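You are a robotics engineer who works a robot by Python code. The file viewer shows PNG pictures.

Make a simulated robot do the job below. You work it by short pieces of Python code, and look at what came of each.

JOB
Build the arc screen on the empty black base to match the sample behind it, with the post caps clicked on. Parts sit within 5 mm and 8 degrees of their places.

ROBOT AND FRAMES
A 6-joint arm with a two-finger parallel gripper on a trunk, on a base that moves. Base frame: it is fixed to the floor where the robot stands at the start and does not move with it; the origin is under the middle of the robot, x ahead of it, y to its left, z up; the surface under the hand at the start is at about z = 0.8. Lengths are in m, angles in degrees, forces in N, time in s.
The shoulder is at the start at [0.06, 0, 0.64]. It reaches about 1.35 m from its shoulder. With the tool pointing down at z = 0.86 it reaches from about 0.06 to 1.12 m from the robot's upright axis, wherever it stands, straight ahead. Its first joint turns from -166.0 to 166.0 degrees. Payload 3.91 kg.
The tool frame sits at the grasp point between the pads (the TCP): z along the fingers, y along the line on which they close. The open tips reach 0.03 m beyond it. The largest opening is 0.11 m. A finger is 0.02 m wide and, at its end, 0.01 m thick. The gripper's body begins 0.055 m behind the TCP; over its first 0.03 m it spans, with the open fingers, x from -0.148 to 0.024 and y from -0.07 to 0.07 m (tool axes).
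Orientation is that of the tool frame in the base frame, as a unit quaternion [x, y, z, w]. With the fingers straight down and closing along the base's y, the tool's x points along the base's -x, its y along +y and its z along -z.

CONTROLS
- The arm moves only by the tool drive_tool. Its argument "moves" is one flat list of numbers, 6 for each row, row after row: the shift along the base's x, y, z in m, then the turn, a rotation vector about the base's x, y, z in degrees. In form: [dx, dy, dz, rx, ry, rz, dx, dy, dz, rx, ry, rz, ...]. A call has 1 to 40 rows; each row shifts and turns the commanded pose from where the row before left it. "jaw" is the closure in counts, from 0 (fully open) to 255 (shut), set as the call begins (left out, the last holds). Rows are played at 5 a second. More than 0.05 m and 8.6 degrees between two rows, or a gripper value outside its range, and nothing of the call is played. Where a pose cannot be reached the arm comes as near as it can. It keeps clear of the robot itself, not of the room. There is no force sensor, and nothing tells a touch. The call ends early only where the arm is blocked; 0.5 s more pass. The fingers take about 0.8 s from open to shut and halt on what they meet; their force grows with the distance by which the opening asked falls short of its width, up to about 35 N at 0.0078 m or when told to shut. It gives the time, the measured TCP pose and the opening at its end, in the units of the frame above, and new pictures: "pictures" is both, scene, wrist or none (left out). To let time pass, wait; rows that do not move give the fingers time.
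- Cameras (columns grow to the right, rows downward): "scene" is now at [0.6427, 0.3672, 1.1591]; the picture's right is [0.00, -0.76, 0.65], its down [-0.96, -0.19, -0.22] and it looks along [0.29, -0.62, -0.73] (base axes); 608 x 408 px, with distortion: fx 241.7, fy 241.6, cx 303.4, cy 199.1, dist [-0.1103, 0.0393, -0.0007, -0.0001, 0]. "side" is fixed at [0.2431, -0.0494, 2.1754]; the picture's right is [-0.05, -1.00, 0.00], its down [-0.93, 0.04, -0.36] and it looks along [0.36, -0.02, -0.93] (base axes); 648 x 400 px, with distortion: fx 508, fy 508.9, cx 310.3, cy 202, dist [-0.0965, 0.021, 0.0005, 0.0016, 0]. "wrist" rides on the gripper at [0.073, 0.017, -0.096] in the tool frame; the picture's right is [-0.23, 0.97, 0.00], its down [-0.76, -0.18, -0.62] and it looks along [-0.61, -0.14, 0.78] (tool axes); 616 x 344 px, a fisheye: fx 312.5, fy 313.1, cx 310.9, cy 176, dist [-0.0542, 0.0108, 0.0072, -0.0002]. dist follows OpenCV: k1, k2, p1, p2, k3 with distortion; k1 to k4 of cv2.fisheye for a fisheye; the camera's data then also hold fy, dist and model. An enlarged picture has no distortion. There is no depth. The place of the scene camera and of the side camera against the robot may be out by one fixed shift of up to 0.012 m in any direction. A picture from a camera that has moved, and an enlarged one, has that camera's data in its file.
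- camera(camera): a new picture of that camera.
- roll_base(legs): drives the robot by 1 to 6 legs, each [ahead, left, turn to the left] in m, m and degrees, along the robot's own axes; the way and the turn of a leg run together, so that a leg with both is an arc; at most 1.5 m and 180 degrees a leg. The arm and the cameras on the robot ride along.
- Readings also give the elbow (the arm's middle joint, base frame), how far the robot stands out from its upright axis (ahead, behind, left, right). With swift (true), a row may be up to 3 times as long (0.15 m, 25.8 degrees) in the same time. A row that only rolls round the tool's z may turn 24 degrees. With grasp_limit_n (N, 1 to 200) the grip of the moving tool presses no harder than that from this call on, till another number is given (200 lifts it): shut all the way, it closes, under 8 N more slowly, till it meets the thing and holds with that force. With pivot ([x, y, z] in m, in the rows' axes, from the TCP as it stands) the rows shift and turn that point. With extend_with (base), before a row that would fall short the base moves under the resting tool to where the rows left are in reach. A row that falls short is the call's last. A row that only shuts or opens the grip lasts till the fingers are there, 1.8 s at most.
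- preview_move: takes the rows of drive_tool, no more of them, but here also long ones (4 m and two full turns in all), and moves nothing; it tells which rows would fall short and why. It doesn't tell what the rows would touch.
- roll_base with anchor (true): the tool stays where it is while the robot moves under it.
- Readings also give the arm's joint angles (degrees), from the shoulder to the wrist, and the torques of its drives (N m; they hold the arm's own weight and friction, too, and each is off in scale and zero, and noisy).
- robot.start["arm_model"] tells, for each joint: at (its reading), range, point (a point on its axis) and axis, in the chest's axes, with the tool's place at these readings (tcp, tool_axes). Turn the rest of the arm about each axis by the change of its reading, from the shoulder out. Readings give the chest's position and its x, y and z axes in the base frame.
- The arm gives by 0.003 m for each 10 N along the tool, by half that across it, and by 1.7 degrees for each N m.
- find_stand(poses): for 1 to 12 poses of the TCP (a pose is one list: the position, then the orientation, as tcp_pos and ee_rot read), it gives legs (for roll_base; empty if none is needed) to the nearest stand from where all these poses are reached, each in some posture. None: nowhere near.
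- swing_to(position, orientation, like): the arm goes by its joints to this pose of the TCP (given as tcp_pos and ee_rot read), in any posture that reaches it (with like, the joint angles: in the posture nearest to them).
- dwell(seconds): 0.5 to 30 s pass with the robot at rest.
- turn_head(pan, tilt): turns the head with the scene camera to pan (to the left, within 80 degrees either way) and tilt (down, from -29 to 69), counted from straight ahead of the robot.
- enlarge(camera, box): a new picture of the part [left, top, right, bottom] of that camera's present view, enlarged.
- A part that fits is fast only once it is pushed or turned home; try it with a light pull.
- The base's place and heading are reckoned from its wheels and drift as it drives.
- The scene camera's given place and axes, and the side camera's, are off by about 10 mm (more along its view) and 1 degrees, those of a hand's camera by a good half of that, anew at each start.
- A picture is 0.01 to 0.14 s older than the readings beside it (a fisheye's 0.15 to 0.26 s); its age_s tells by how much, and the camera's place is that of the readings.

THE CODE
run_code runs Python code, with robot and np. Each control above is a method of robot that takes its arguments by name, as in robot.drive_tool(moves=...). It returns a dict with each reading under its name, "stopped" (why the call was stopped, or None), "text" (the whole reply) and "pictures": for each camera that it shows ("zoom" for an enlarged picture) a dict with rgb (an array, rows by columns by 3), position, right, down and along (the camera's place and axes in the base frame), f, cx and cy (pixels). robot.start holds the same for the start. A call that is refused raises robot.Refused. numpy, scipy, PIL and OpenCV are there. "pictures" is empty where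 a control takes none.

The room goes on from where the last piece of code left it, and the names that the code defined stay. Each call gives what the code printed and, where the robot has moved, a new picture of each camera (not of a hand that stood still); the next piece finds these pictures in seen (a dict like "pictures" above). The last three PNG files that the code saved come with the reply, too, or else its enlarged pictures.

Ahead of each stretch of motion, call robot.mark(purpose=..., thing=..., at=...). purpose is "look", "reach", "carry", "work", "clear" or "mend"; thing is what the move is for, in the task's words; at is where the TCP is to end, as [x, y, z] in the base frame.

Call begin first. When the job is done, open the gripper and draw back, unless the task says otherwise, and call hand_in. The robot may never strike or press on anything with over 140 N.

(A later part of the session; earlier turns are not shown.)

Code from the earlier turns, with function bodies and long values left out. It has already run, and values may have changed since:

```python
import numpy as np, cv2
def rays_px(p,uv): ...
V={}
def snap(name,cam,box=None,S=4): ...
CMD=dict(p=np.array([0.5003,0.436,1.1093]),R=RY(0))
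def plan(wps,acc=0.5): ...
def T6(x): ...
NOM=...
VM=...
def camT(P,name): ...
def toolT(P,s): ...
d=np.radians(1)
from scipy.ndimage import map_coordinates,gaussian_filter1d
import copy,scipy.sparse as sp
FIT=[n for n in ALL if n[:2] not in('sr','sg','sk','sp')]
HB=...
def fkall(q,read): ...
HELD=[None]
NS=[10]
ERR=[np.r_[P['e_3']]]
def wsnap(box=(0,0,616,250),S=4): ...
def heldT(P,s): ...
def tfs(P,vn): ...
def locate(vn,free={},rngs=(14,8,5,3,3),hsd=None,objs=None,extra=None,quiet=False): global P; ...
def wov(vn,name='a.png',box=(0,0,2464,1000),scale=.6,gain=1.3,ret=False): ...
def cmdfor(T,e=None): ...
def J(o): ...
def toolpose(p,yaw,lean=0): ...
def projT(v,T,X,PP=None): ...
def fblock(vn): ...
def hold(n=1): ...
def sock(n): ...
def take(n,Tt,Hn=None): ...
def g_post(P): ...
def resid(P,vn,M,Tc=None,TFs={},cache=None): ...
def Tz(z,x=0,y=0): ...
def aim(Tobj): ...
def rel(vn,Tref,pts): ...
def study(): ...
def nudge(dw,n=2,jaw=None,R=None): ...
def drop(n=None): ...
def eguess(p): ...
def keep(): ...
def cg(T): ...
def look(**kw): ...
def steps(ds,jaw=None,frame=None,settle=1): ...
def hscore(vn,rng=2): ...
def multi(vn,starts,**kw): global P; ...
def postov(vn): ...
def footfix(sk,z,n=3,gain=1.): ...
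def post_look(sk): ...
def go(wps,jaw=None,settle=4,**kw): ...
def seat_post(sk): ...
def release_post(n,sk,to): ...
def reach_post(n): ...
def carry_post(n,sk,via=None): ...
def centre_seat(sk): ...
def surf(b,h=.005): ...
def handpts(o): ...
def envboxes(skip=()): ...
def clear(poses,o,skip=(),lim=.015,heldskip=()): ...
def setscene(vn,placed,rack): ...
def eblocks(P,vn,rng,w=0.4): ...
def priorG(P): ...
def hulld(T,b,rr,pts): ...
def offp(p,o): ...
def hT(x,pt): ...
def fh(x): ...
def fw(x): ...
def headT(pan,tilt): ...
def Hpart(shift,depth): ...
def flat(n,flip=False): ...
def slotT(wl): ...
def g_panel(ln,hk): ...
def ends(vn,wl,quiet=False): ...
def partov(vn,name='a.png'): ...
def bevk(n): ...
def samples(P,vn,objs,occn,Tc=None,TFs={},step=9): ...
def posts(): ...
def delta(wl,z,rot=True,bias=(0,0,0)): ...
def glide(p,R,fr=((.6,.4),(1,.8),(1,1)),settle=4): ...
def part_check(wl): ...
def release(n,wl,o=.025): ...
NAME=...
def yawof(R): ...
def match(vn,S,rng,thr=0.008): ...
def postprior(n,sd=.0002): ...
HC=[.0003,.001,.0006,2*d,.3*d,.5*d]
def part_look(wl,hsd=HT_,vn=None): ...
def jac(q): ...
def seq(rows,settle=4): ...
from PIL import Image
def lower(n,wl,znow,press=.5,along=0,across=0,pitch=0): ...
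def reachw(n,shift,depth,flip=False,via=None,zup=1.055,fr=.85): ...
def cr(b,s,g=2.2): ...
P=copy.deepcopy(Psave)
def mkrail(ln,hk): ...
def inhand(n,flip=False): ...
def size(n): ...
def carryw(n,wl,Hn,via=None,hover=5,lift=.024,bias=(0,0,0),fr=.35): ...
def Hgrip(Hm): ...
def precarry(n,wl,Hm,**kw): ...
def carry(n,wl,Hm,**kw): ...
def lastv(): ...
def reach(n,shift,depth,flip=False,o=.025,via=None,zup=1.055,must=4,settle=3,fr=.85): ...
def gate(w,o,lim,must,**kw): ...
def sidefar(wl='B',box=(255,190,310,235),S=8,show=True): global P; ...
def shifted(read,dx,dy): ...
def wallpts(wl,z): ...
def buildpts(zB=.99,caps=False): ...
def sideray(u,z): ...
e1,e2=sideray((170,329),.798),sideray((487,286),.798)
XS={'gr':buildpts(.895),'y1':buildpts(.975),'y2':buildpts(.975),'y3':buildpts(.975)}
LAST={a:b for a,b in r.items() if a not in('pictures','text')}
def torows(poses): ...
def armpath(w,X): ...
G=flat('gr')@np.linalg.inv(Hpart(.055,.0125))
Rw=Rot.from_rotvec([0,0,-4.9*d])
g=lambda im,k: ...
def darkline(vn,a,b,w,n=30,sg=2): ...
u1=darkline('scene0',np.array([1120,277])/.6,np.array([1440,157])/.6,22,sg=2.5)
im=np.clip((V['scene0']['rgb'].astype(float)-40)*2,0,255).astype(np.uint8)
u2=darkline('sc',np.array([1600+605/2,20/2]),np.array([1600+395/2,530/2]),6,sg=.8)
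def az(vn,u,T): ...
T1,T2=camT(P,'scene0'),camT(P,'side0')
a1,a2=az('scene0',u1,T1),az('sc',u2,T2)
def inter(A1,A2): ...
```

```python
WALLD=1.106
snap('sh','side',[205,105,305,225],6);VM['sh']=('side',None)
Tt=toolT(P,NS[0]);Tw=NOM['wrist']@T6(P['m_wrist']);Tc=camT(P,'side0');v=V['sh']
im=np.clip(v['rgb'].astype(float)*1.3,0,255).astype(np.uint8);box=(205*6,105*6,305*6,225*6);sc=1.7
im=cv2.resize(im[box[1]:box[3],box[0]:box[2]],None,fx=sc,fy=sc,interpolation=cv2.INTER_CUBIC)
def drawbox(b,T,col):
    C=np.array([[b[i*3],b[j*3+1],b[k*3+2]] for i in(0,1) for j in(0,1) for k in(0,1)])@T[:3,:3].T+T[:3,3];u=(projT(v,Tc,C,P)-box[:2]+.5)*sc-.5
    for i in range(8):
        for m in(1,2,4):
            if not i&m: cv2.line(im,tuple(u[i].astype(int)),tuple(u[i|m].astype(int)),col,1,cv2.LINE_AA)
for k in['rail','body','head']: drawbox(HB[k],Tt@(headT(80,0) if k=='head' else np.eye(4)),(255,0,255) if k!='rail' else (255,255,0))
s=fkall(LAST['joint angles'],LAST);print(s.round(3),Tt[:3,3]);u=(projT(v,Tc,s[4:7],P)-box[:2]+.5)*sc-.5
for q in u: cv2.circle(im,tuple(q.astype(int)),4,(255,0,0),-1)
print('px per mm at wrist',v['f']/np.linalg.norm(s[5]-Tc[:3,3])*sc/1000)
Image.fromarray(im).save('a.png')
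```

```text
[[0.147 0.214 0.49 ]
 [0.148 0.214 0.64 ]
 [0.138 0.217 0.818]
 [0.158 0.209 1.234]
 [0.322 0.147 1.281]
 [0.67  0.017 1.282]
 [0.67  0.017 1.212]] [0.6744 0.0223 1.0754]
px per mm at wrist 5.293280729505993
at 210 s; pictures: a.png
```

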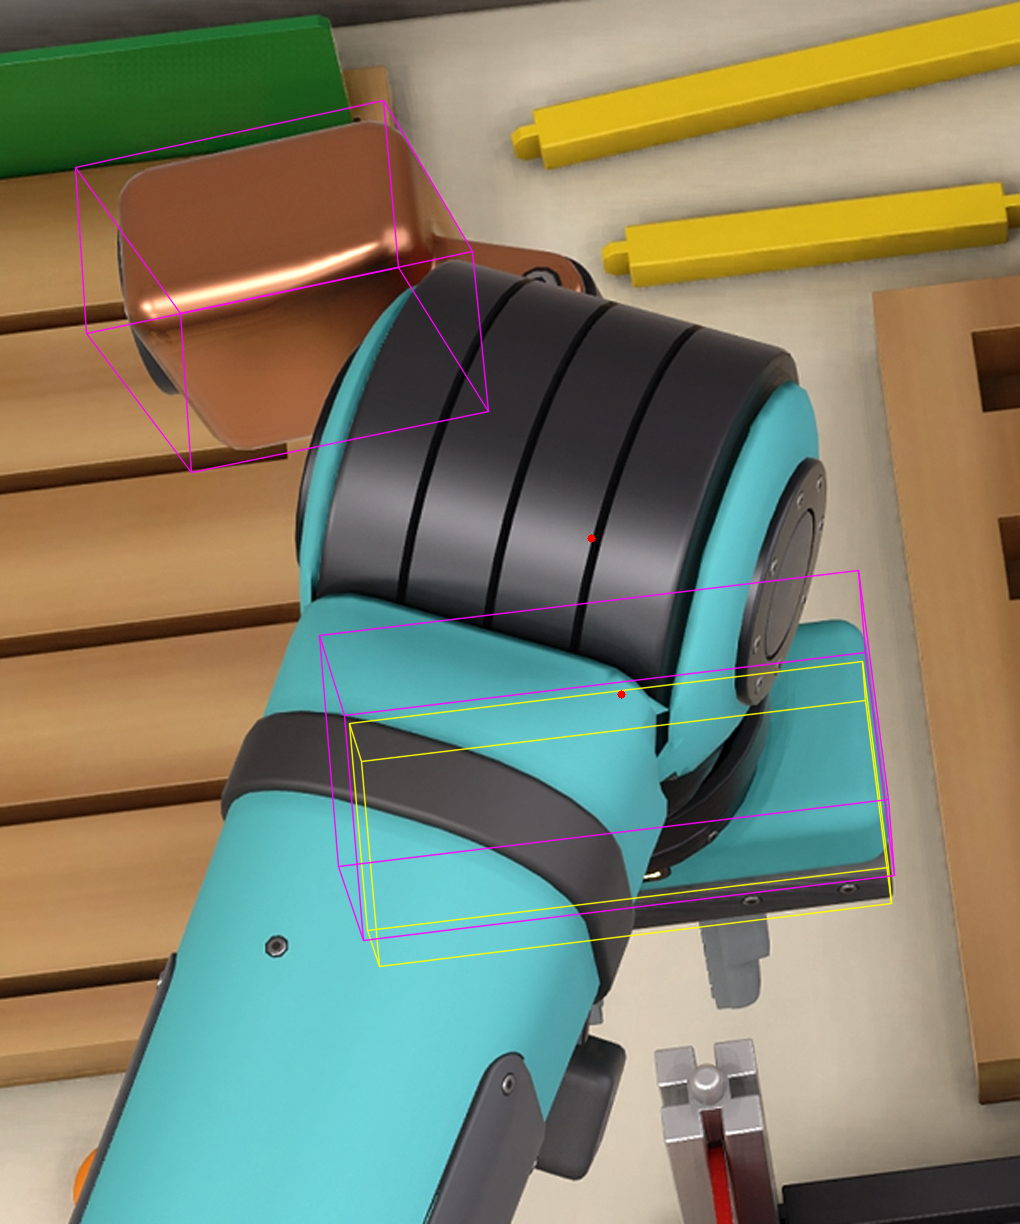

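```python
def arrive(n,w,G,o,must=4,settle=3,flip=False,X=None,fit=True):
    gate(w,o,.012,must,skip=(n,))
    if X is not None:
        a_,t_=armpath(w,X);assert a_>.02 and t_>.015
    robot.mark(purpose='reach',thing=NAME[n],at=list(G[:3,3]))
    r=go(w,jaw=J(o),settle=settle)
    ERR[0]=eguess(CMD['p']);vn=look(quiet=True,rngs=(18,12,8,5,3))
    if fit:
        locate(vn,free={'o_'+n:[0,1,3]},rngs=(5,4,3,3));wov(vn);return inhand(n,flip)
c=cg(G);c['p']=c['p']+[-.0007,0,0]
w=[dict(p=np.r_[CMD['p'][:2]+(c['p'][:2]-CMD['p'][:2])*.7,1.07],R=c['R'],b=.05),dict(p=c['p']+[-.002,0,.10],b=.05,v=.16),dict(p=c['p']+[0,0,.03],v=.11),dict(c,v=.08)]
print(clear(plan(w),.025,lim=.04,skip=('gr',)))
Hm=arrive('gr',w,G,.025,X=XS['gr'])
```

```text
{'rail-wall': (8.6, 0.94), 'body-wall': (7.6, 0.94), 'flange-wall': (21.6, 0.94), 'fing-wall': (34.1, 0.94)}
   clear {'body-wall': (7.6, 0.94), 'rail-wall': (8.6, 0.94)}
   arm clear: build 154 at 16/21, table edge 70 q end [  3.  30.   0.  67.  -0.  83. -98.]
t 215.2 tcp [1.0301, 0.1547, 0.9012] err mm [-2.4 -4.7  1.4] deg [ 0.1  -0.06  0.19] open 0.0251 stopped None 
   q [3.7, 29.3, 0.0, 68.0, 0.1, 82.4, -98.9] tq [0.43, -49.63, 2.36, -27.75, 0.27, 0.15, -0.08]
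    ["joints allow a turn about the tool's z of: [270.0, -70.0]"]
w81 n 69 med 0.17 {'nrack': '25/0.1', 'gr': '44/0.3'}
  tool err mm [0.16 0.92 1.43] deg [ 0.22 -0.22  0.26] sd [0.38 0.61 0.76 0.25 0.18 0.13]
o_gr [1028.94  214.43  882.23] [ 4.63  0.   -0.38]
   part in tool [-54.18  -0.98  19.14] yaw -0.47
at 215 s; pictures: scene, wrist, side, a.png
```

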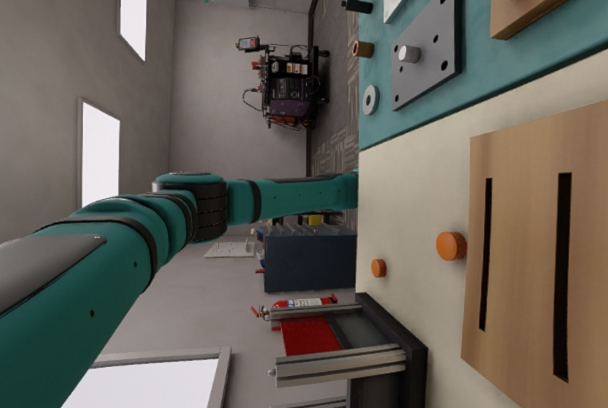

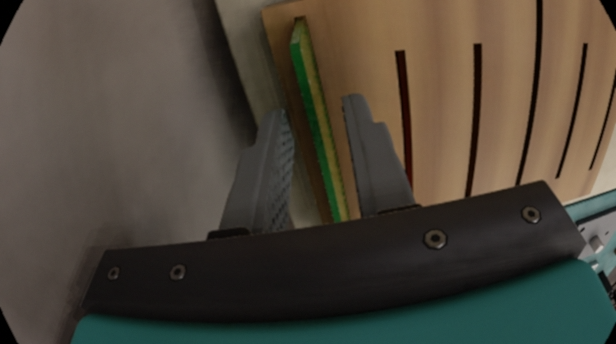

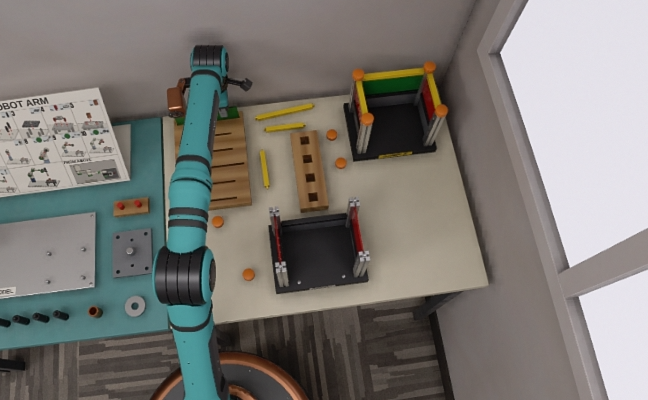

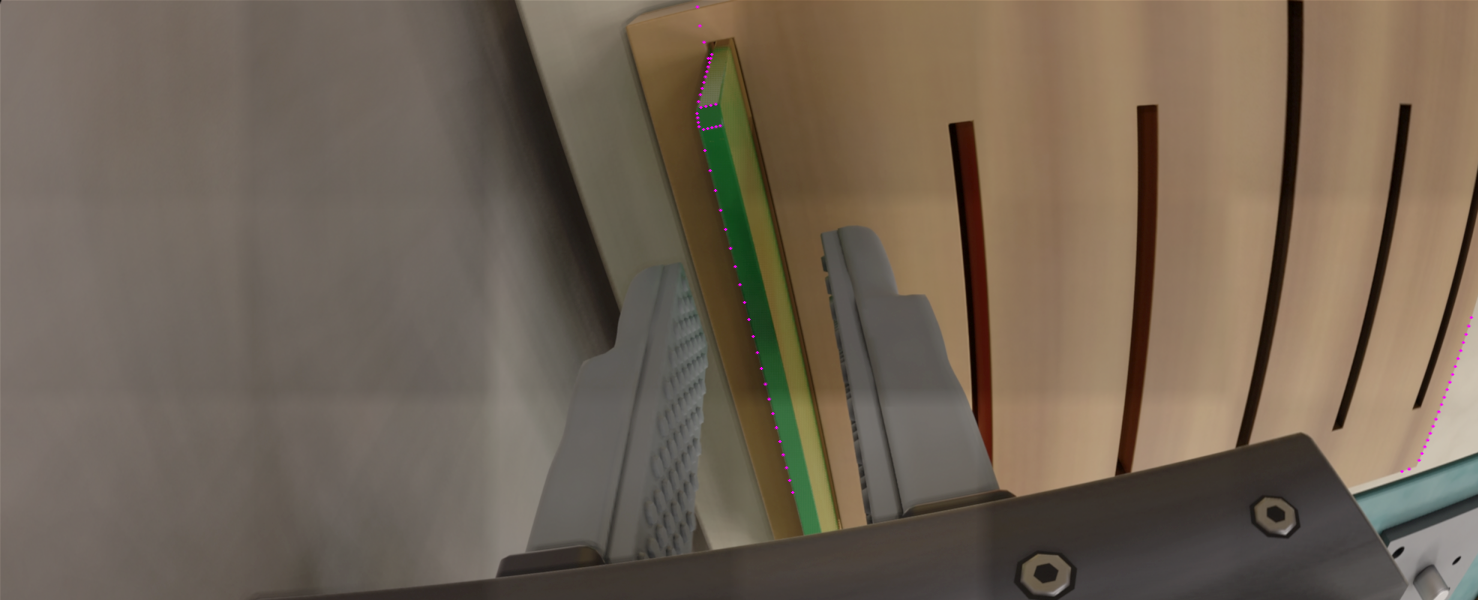

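```python
Hm[2,3]=.0176;Hm[0,3]=-.0548
precarry('gr','B',Hm,fr=.35,hover=6.5)
Hn=Hgrip(Hm);c,w=carryw('gr','B',Hn,fr=.35,hover=6.5);armpath(w,XS['gr'])
a,b=carry('gr','B',Hm,hover=6.5,fr=.35)
```

```text
22 {'rail-wall': (8.6, 0.0), 'body-wall': (7.6, 0.0), 'held-post3': (1.7, 1.0), 'held-post4': (2.2, 1.0)}
   arm clear: build 152 at 3/22, table edge 67 q end [  34.    4.   -0.   83.   -0.   93. -129.]
t 215.8 tcp [1.03, 0.1543, 0.9009] err mm [-2.5 -5.1  1.1] deg [0.18 0.02 0.19] open 0.003 stopped None 
   q [3.7, 29.3, 0.0, 68.0, 0.2, 82.4, -98.9] tq [0.01, -49.1, 1.97, -27.61, 0.08, 0.16, -0.05]
   clear {'rail-wall': (8.6, 0.0), 'body-wall': (7.6, 0.0), 'held-post3': (1.7, 1.0), 'held-post4': (2.2, 1.0)}
t 220.9 tcp [0.676, -0.1447, 1.0956] err mm [-2.8 -4.6  0.8] deg [ 0.28 -0.02  0.2 ] open 0.0031 stopped None 
   q [34.0, 4.3, 0.0, 82.6, 0.1, 93.0, -129.2] tq [0.81, -26.07, 2.24, -28.12, 0.17, 0.2, -0.16]
w82 n 1270 med 0.35 {'base': '47/0.6', 'sbase': '94/0.6', 'prack': '237/0.2', 'nrack': '94/0.3', 'scap1': '24/0.8', 'cap3': '24/0.4', 'cap4': '24/0.6', 'g1': '28/0.7', 'r1': '33/0.7', 'r2': '1/0.6', 'k1': '66/1.0', 'y1': '114/0.3', 'y2': '110/0.4', 'y3': '150/0.5', 'sy1': '25/0.6', 'gr': '103/0.1', 'post1': '87/0.2', 'post2': '9/0.3'}
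  tool err mm [ 0.95  0.42 -0.18] deg [0.35 0.01 0.31] sd [0.15 0.12 0.11 0.02 0.02 0.01]
  held in tool [-54.08  -0.32  17.64] d [ 0.02 -0.72 -0.04] [-0.19 -0.1   0.11] sd [0.18 0.1  0.39 0.12 0.05 0.12]
  held in world [ 675.25  -85.68 1077.25] [ 5.25  0.04 -0.08]
  ENDS across near 1.34 far 0.16 | along 0.17 | z near 6.04 far 6.18 yaw,pitch,roll [ 0.37  0.04 -0.08]
  near post edges (right+/down+ in picture, mm): [('x', 0, 6, 0.42), ('y', 1, 4, 0.15), ('x', 8, 4, 0.38), ('y', 12, 5, 0.06), ('x', 22, 5, 0.43), ('y', 23, 6, 0.1), ('x', 24, 6, 0.38)]
at 221 s; pictures: scene, wrist, side, a.png
```

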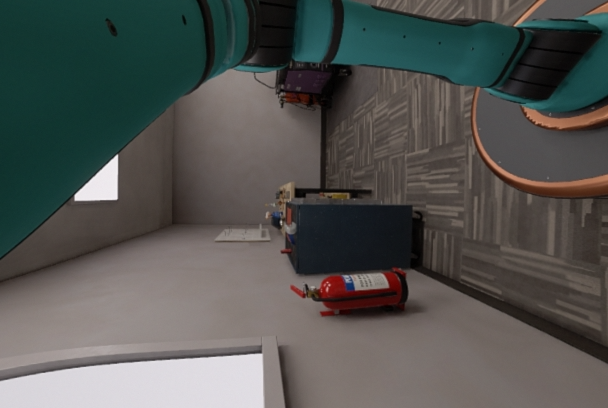

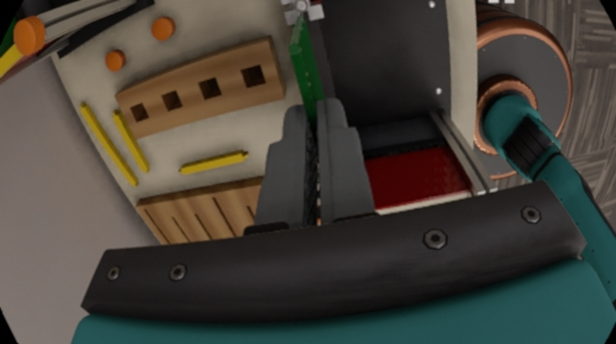

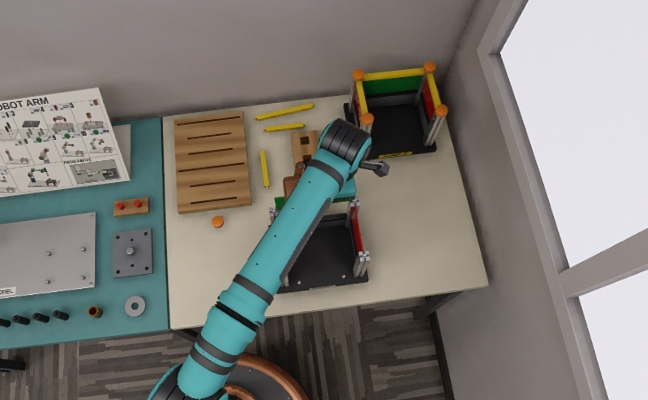

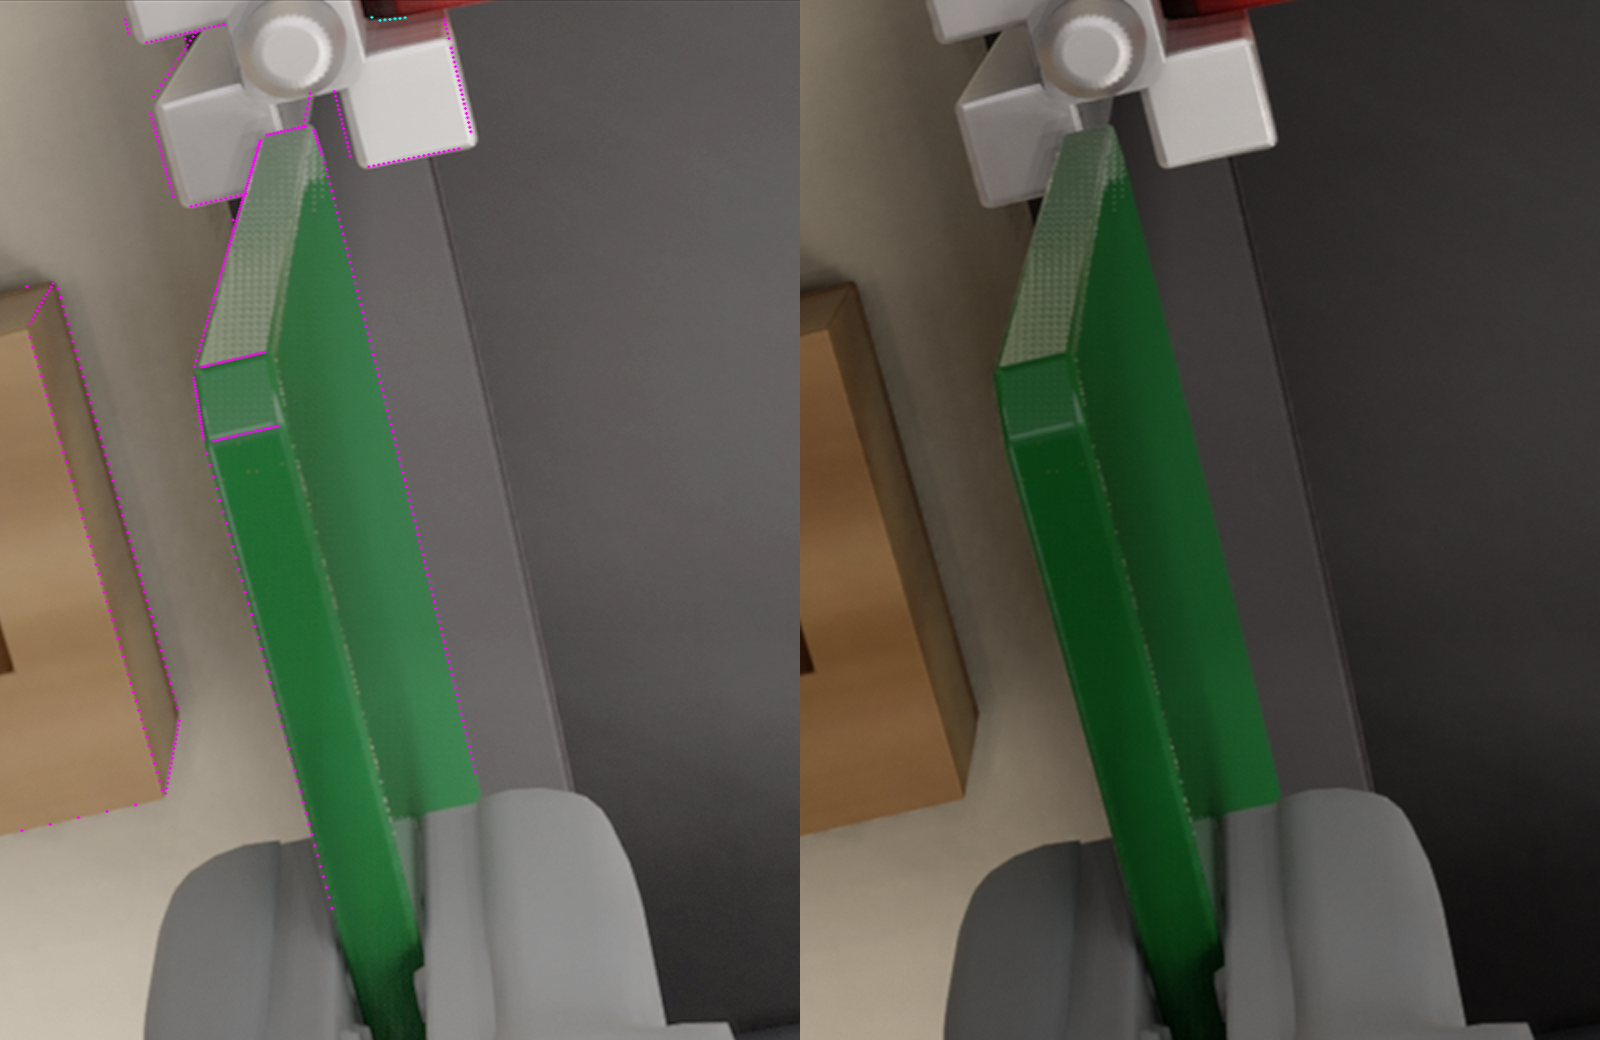

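```python
Pk=copy.deepcopy(P);Ek=ERR[0].copy();hk=HELD[0]
P['o_gr']=np.r_[1.0289,.2144,.8822,4.7*d,0,0]
for vn in['w80','w79']:
    locate(vn,free={'o_post3':[0,1],'o_post4':[0,1]},rngs=(5,4,3,3),objs=[k for k in FIT if k not in('g1','g2','g3','k1','k2','k3','r1','r2','gr')])
    print({n:((P['o_'+n][:2]-Pk['o_'+n][:2])*1000).round(2) for n in['post3','post4']})
    if vn=='w80': Image.fromarray(np.hstack([wov(vn,box=(1080,180,1320,400),scale=3.5,ret=True),wov(vn,box=(220,470,460,690),scale=3.5,ret=True)])).save('a.png')
    P=copy.deepcopy(Pk)
ERR[0]=Ek
```

```text
w80 n 790 med 0.26 {'base': '71/0.4', 'sbase': '122/0.4', 'prack': '126/0.2', 'nrack': '136/0.3', 'cap1': '24/0.2', 'cap3': '24/0.2', 'y1': '45/0.2', 'post2': '26/0.3', 'post3': '90/0.3', 'post4': '126/0.2'}
  tool err mm [-0.31  0.08  0.45] deg [ 0.23 -0.26  0.24] sd [0.15 0.17 0.13 0.03 0.03 0.01]
o_post3 [666.21  13.62 991.14] [5.02 0.02 0.06]
o_post4 [ 682.63 -185.55  991.13] [ 4.87  0.   -0.03]
{'post3': array([ 0.11, -0.1 ]), 'post4': array([-0.49, -0.17])}
w79 n 492 med 0.25 {'base': '45/0.1', 'sbase': '12/0.0', 'prack': '33/0.4', 'nrack': '106/0.4', 'cap1': '12/0.1', 'y1': '40/0.2', 'post1': '23/0.3', 'post2': '47/1.0', 'post3': '106/0.2', 'post4': '68/0.5'}
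  tool err mm [-0.11 -0.36  0.02] deg [ 0.26 -0.26  0.28] sd [0.1  0.1  0.21 0.03 0.03 0.02]
o_post3 [666.22  13.68 991.14] [5.02 0.02 0.06]
o_post4 [ 682.74 -185.61  991.13] [ 4.87  0.   -0.03]
{'post3': array([ 0.12, -0.03]), 'post4': array([-0.38, -0.23])}
at 221 s; pictures: a.png
```

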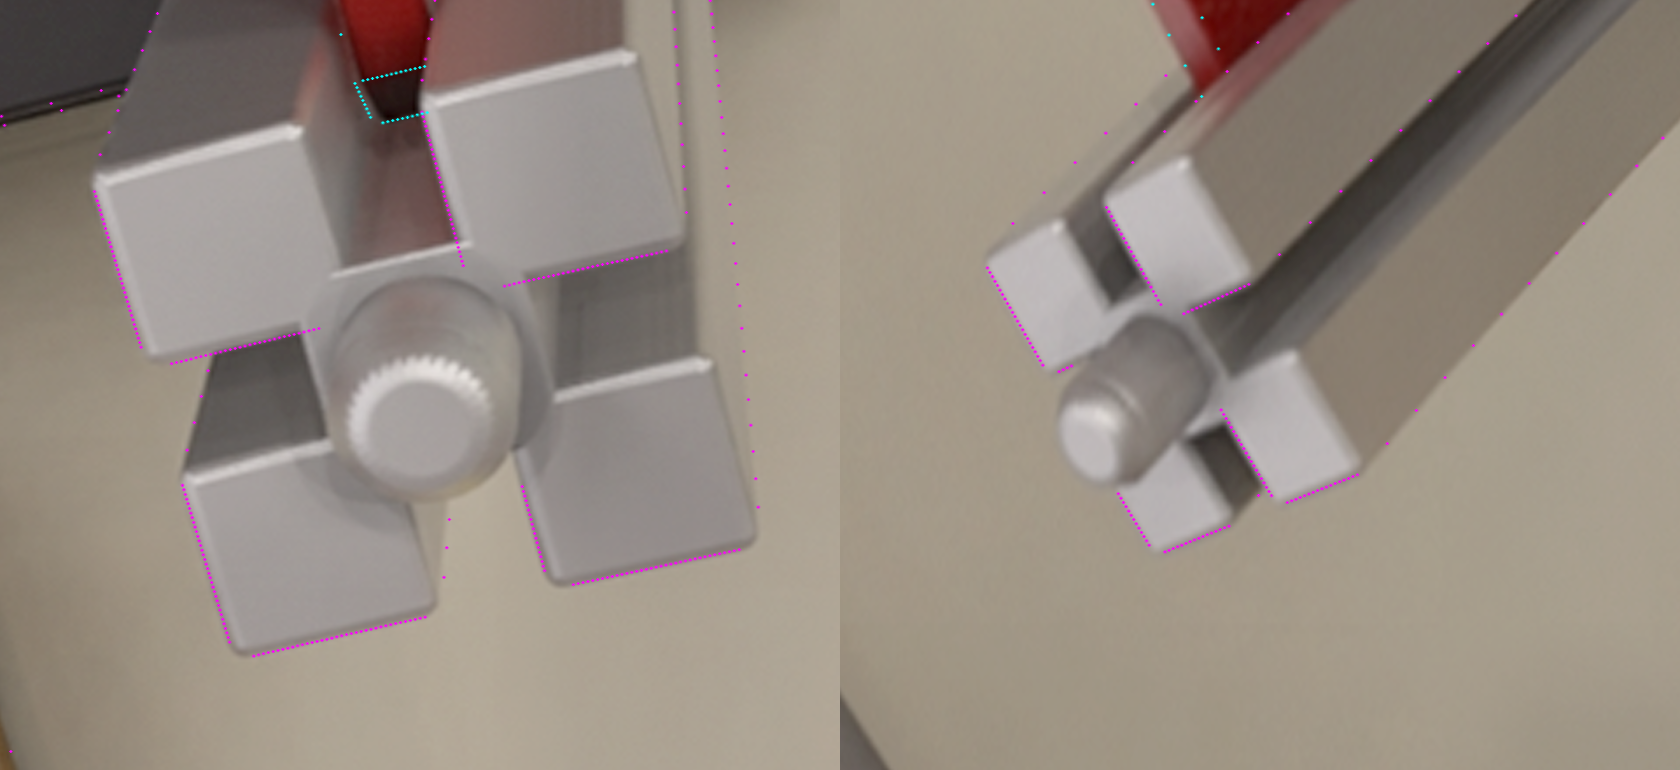

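```python
P['o_post4'][:2]+=[-.00043,-.00018];P['o_post3'][:2]+=[.0001,-.00006]
a,b=ends(lastv(),'B');keep()
p,R=delta('B',1.4,bias=(0,0,0));print((p-CMD['p'])*1000,np.degrees((R*CMD['R'].inv()).as_rotvec()))
r=glide(p,R)
a,b=part_look('B')
```

```text
ENDS across near 1.78 far 0.07 | along 0.27 | z near 6.04 far 6.18 yaw,pitch,roll [ 0.54  0.04 -0.08]
[-1.4094 -0.3882 -4.7129] [ 0.      0.     -0.5404]
t 222.4 tcp [0.6734, -0.1458, 1.0908] err mm [-4.  -5.4  0.7] deg [0.19 0.05 0.09] open 0.0031 stopped None 
   q [34.2, 4.2, 0.0, 83.3, 0.1, 92.5, -128.9] tq [0.23, -26.82, 1.74, -27.46, 0.17, 0.11, -0.04]
w83 n 1294 med 0.38 {'base': '46/0.5', 'sbase': '96/0.6', 'prack': '239/0.3', 'nrack': '91/0.2', 'scap1': '24/0.8', 'cap3': '24/0.3', 'cap4': '24/0.5', 'g1': '28/0.6', 'r1': '32/0.6', 'r2': '7/0.6', 'k1': '67/0.9', 'k3': '24/2.7', 'y1': '113/0.3', 'y2': '109/0.4', 'y3': '150/0.5', 'sy1': '19/0.4', 'gr': '103/0.1', 'post1': '86/0.2', 'post2': '12/0.6'}
  tool err mm [ 0.31 -0.58 -0.23] deg [0.35 0.05 0.34] sd [0.14 0.11 0.11 0.02 0.02 0.01]
  held in tool [-54.08  -0.32  17.64] d [ 0.02 -0.72 -0.04] [-0.19 -0.1   0.11] sd [0.12 0.07 0.19 0.1  0.04 0.08]
  held in world [ 673.66  -87.02 1072.49] [ 4.74  0.06 -0.04]
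  ENDS across near -0.77 far -0.87 | along -0.92 | z near 1.26 far 1.45 yaw,pitch,roll [ 0.03  0.06 -0.04]
  near post edges (right+/down+ in picture, mm): [('x', 0, 6, 0.05), ('y', 1, 5, 0.31), ('x', 8, 4, 0.24), ('x', 11, 3, 0.04), ('y', 12, 5, 0.16), ('x', 22, 3, 0.69), ('y', 23, 6, 0.24)]
at 222 s; pictures: scene, wrist, side, a.png
```

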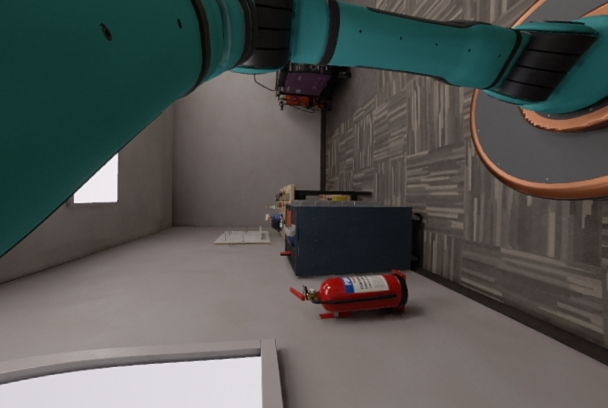

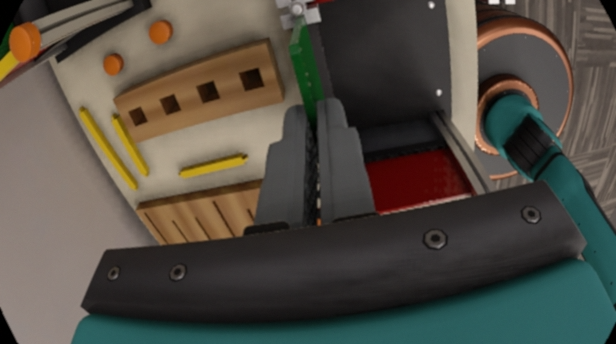

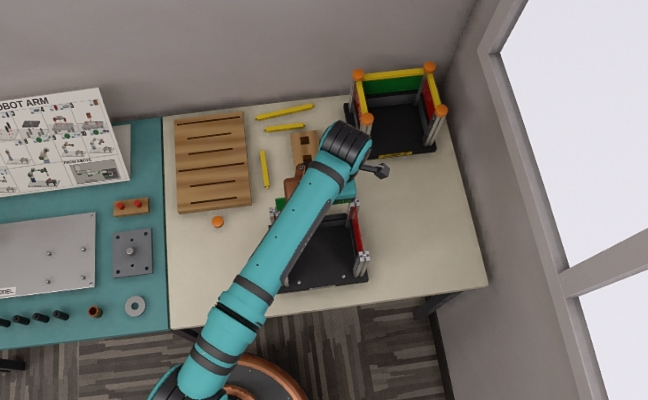

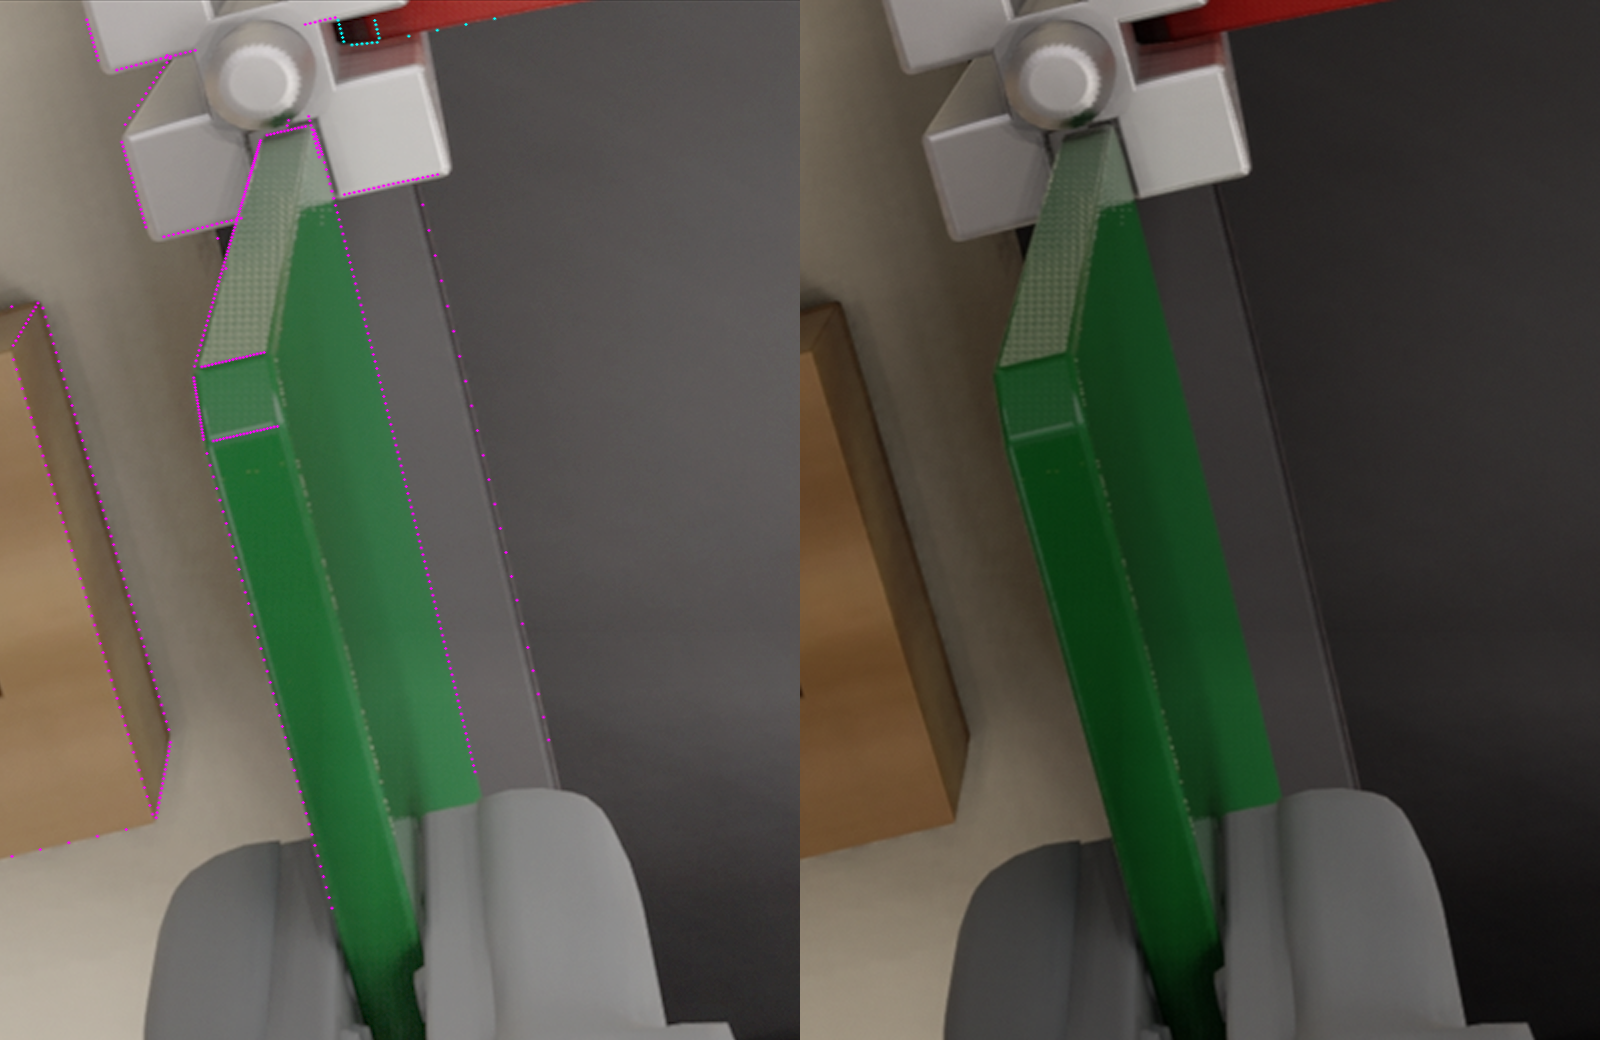

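```python
r=seq([(.55,.7,0,0,0,0)],settle=4)
a,b=part_look('B')
```

```text
t 223.5 tcp [0.6743, -0.1438, 1.0918] err mm [-3.7 -4.1  1.7] deg [0.19 0.05 0.09] open 0.0031 stopped None 
   q [34.1, 4.2, 0.0, 83.2, 0.1, 92.5, -128.8] tq [0.33, -27.03, 1.99, -26.99, 0.15, 0.18, -0.05]
w84 n 1295 med 0.37 {'base': '47/0.6', 'sbase': '96/0.6', 'prack': '239/0.2', 'nrack': '91/0.3', 'scap1': '24/0.8', 'cap3': '24/0.3', 'cap4': '24/0.4', 'g1': '28/0.6', 'r1': '33/0.6', 'r2': '4/0.6', 'k1': '68/1.0', 'k3': '25/2.6', 'y1': '114/0.3', 'y2': '110/0.4', 'y3': '150/0.5', 'sy1': '20/0.5', 'gr': '103/0.1', 'post1': '87/0.2', 'post2': '8/0.3'}
  tool err mm [ 0.67 -0.43  0.1 ] deg [0.36 0.05 0.35] sd [0.14 0.12 0.11 0.02 0.02 0.01]
  held in tool [-54.07  -0.32  17.64] d [ 0.02 -0.73 -0.04] [-0.21 -0.1   0.11] sd [0.12 0.07 0.19 0.09 0.04 0.08]
  held in world [ 674.57  -86.18 1072.82] [ 4.74  0.04 -0.03]
  ENDS across near 0.20 far 0.09 | along -0.17 | z near 1.61 far 1.75 yaw,pitch,roll [ 0.03  0.04 -0.03]
  near post edges (right+/down+ in picture, mm): [('x', 0, 6, 0.04), ('y', 1, 4, 0.3), ('x', 8, 4, 0.23), ('y', 12, 5, 0.2), ('x', 22, 4, 0.37), ('y', 23, 6, 0.24)]
at 224 s; pictures: scene, wrist, side, a.png
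```

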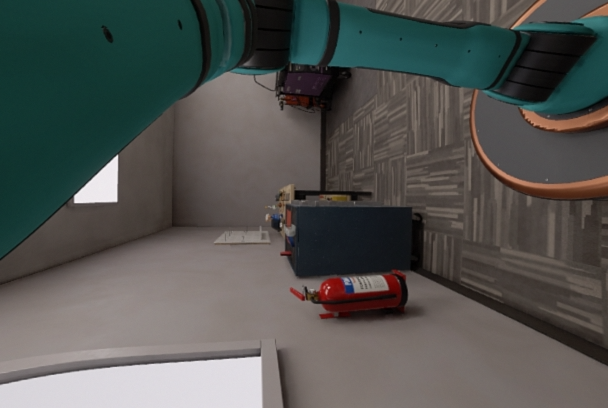

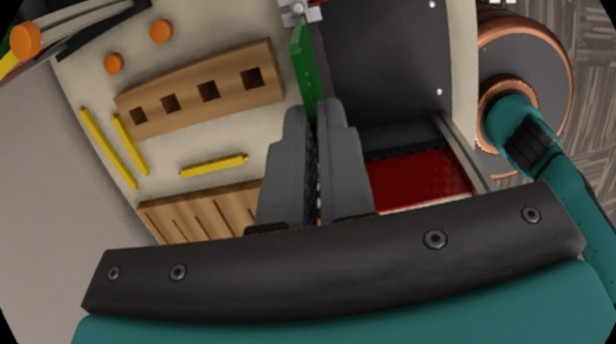

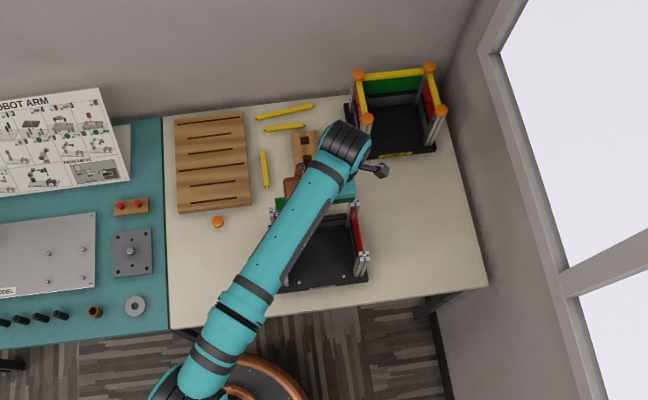

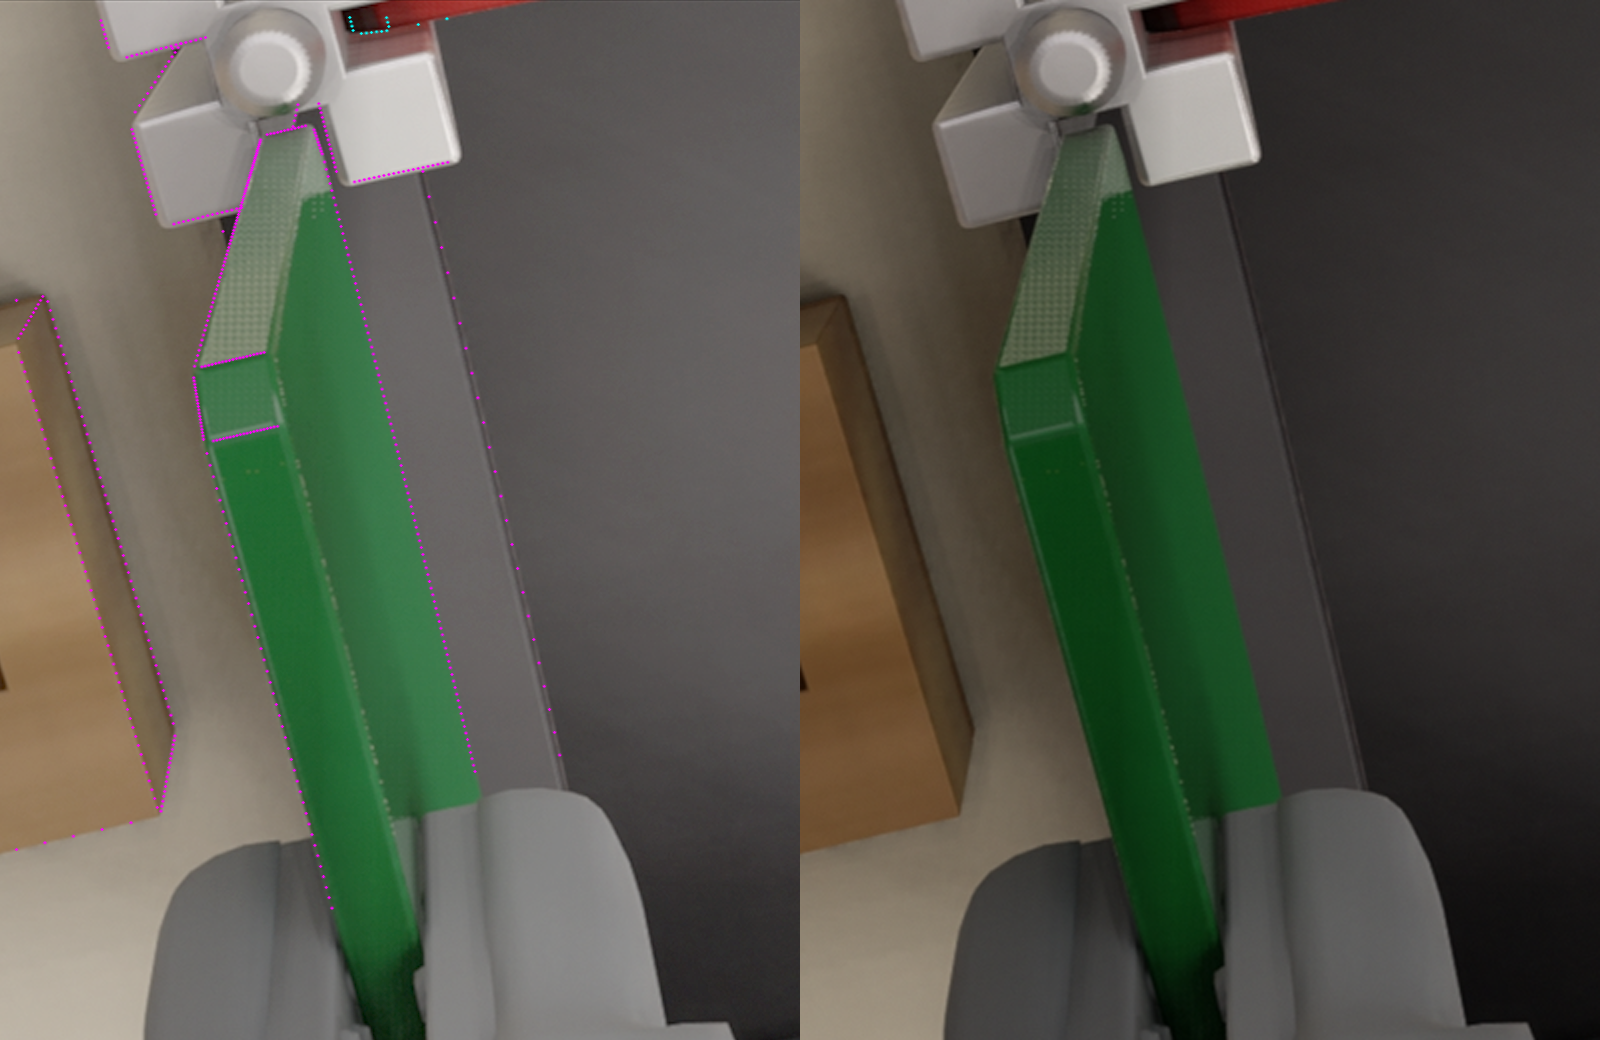

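```python
keep()
r=seq([(0,0,-3,0,0,0),(0,0,-1.6,0,0,0)],settle=3)
a,b=part_look('B',hsd=HC)
```

```text
t 224.6 tcp [0.6738, -0.1438, 1.086] err mm [-4.2 -4.1  0.5] deg [0.19 0.05 0.09] open 0.0031 stopped None 
   q [34.0, 4.1, 0.0, 83.8, 0.1, 92.0, -128.8] tq [0.33, -26.55, 2.11, -27.61, 0.14, 0.2, -0.09]
w85 n 1280 med 0.37 {'base': '46/0.6', 'sbase': '96/0.8', 'prack': '239/0.2', 'nrack': '90/0.3', 'scap1': '24/0.8', 'cap3': '24/0.3', 'cap4': '24/0.5', 'g1': '28/0.7', 'r1': '34/0.7', 'r2': '5/0.7', 'k1': '69/0.9', 'k3': '24/2.6', 'y1': '115/0.3', 'y2': '97/0.3', 'y3': '153/0.5', 'sy1': '12/0.4', 'gr': '105/0.1', 'post1': '85/0.2', 'post2': '10/0.3'}
  tool err mm [ 0.58  0.04 -0.32] deg [0.36 0.05 0.35] sd [0.14 0.11 0.11 0.02 0.02 0.01]
  held in tool [-53.87  -0.27  17.75] d [-0.03 -0.93 -0.15] [-0.82 -0.14  0.07] sd [0.17 0.14 0.58 0.13 0.05 0.11]
  held in world [ 674.45  -85.91 1067.69] [ 4.7  -0.57 -0.08]
  ENDS across near 0.11 far 0.13 | along -0.76 | z near -2.53 far -4.35 yaw,pitch,roll [-0.01 -0.57 -0.08]
  near post edges (right+/down+ in picture, mm): [('x', 0, 6, 0.04), ('y', 1, 4, 0.29), ('x', 8, 4, 0.26), ('x', 11, 3, 0.05), ('y', 12, 5, 0.17), ('x', 22, 5, 0.68), ('y', 23, 6, 0.23)]
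at 225 s; pictures: scene, wrist, side, a.png
```

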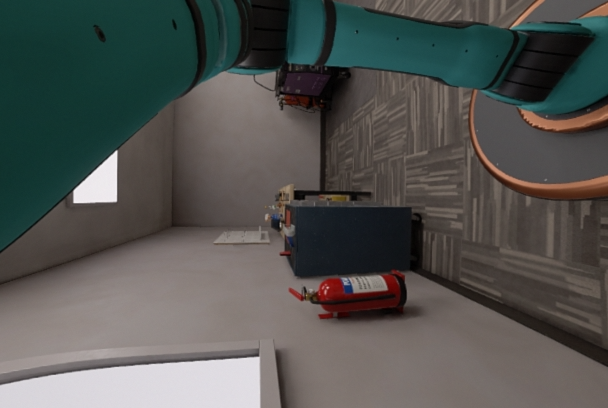

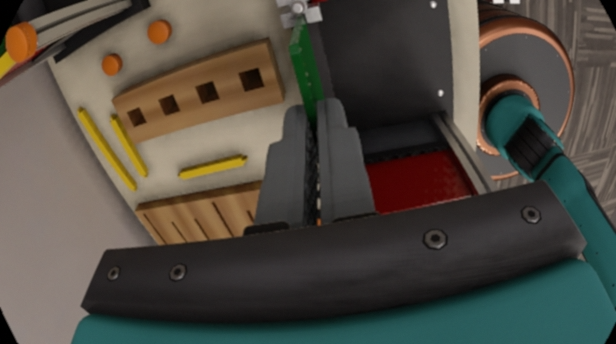

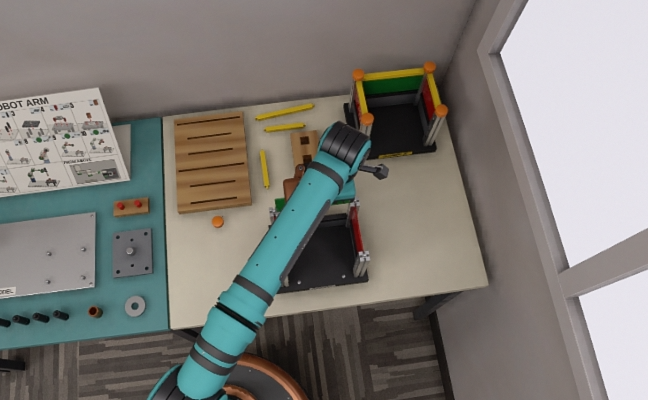

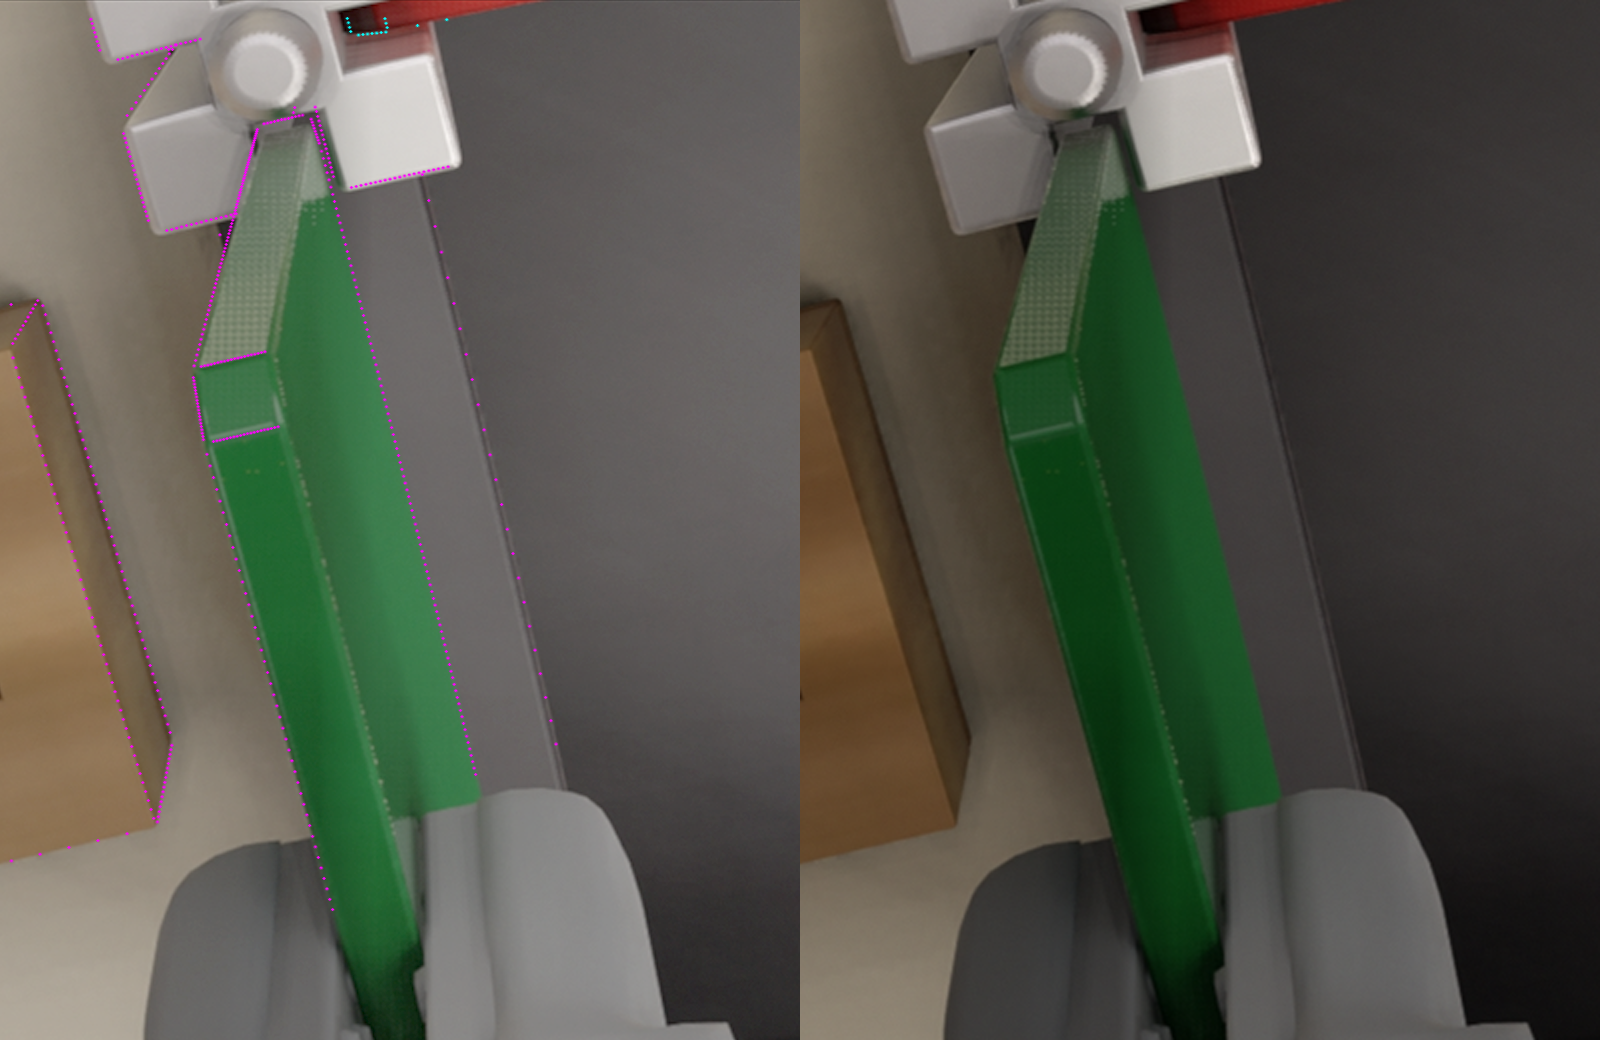

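```python
P['h']=np.r_[np.array([.02,-.73,-.04])/1000,np.radians([-.2,-.1,.11])];a,b=ends(lastv(),'B')
a,b=lower('gr','B',(a[2]+b[2])/2,press=.6)
```

```text
ENDS across near 0.16 far 0.05 | along 0.31 | z near -3.41 far -3.26 yaw,pitch,roll [ 0.03  0.05 -0.04]
   clear {}
t 226.7 tcp [0.6739, -0.1443, 0.9933] err mm [-4.1 -4.6  0.6] deg [0.19 0.05 0.09] open 0.0031 stopped None 
   q [34.1, 3.8, 0.0, 93.9, 0.1, 82.2, -128.8] tq [0.07, -26.14, 2.19, -28.08, 0.2, 0.25, -0.09]
w86 n 1086 med 0.52 {'base': '55/0.6', 'sbase': '109/0.7', 'prack': '213/0.6', 'cap3': '24/0.3', 'cap4': '24/0.9', 'g1': '34/0.4', 'r2': '59/0.3', 'k3': '6/1.9', 'y1': '123/0.6', 'y2': '98/0.5', 'y3': '167/0.4', 'gr': '34/0.2', 'post1': '38/0.3', 'post2': '44/1.1', 'post4': '58/0.3'}
  tool err mm [ 0.14 -0.11  0.03] deg [0.3  0.03 0.36] sd [0.03 0.03 0.06 0.01 0.01 0.01]
  held in tool [-54.07  -0.34  17.62] d [ 0.04 -0.73 -0.02] [-0.21 -0.04  0.17] sd [0.13 0.2  0.2  0.15 0.06 0.1 ]
  held in world [674.06 -85.87 975.25] [ 4.82 -0.02  0.01]
  ENDS across near -0.23 far -0.57 | along 0.09 | z near -95.85 far -95.92 yaw,pitch,roll [ 0.11 -0.02  0.01]
   aim z -95.9
at 227 s; pictures: scene, wrist, side, a.png
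```

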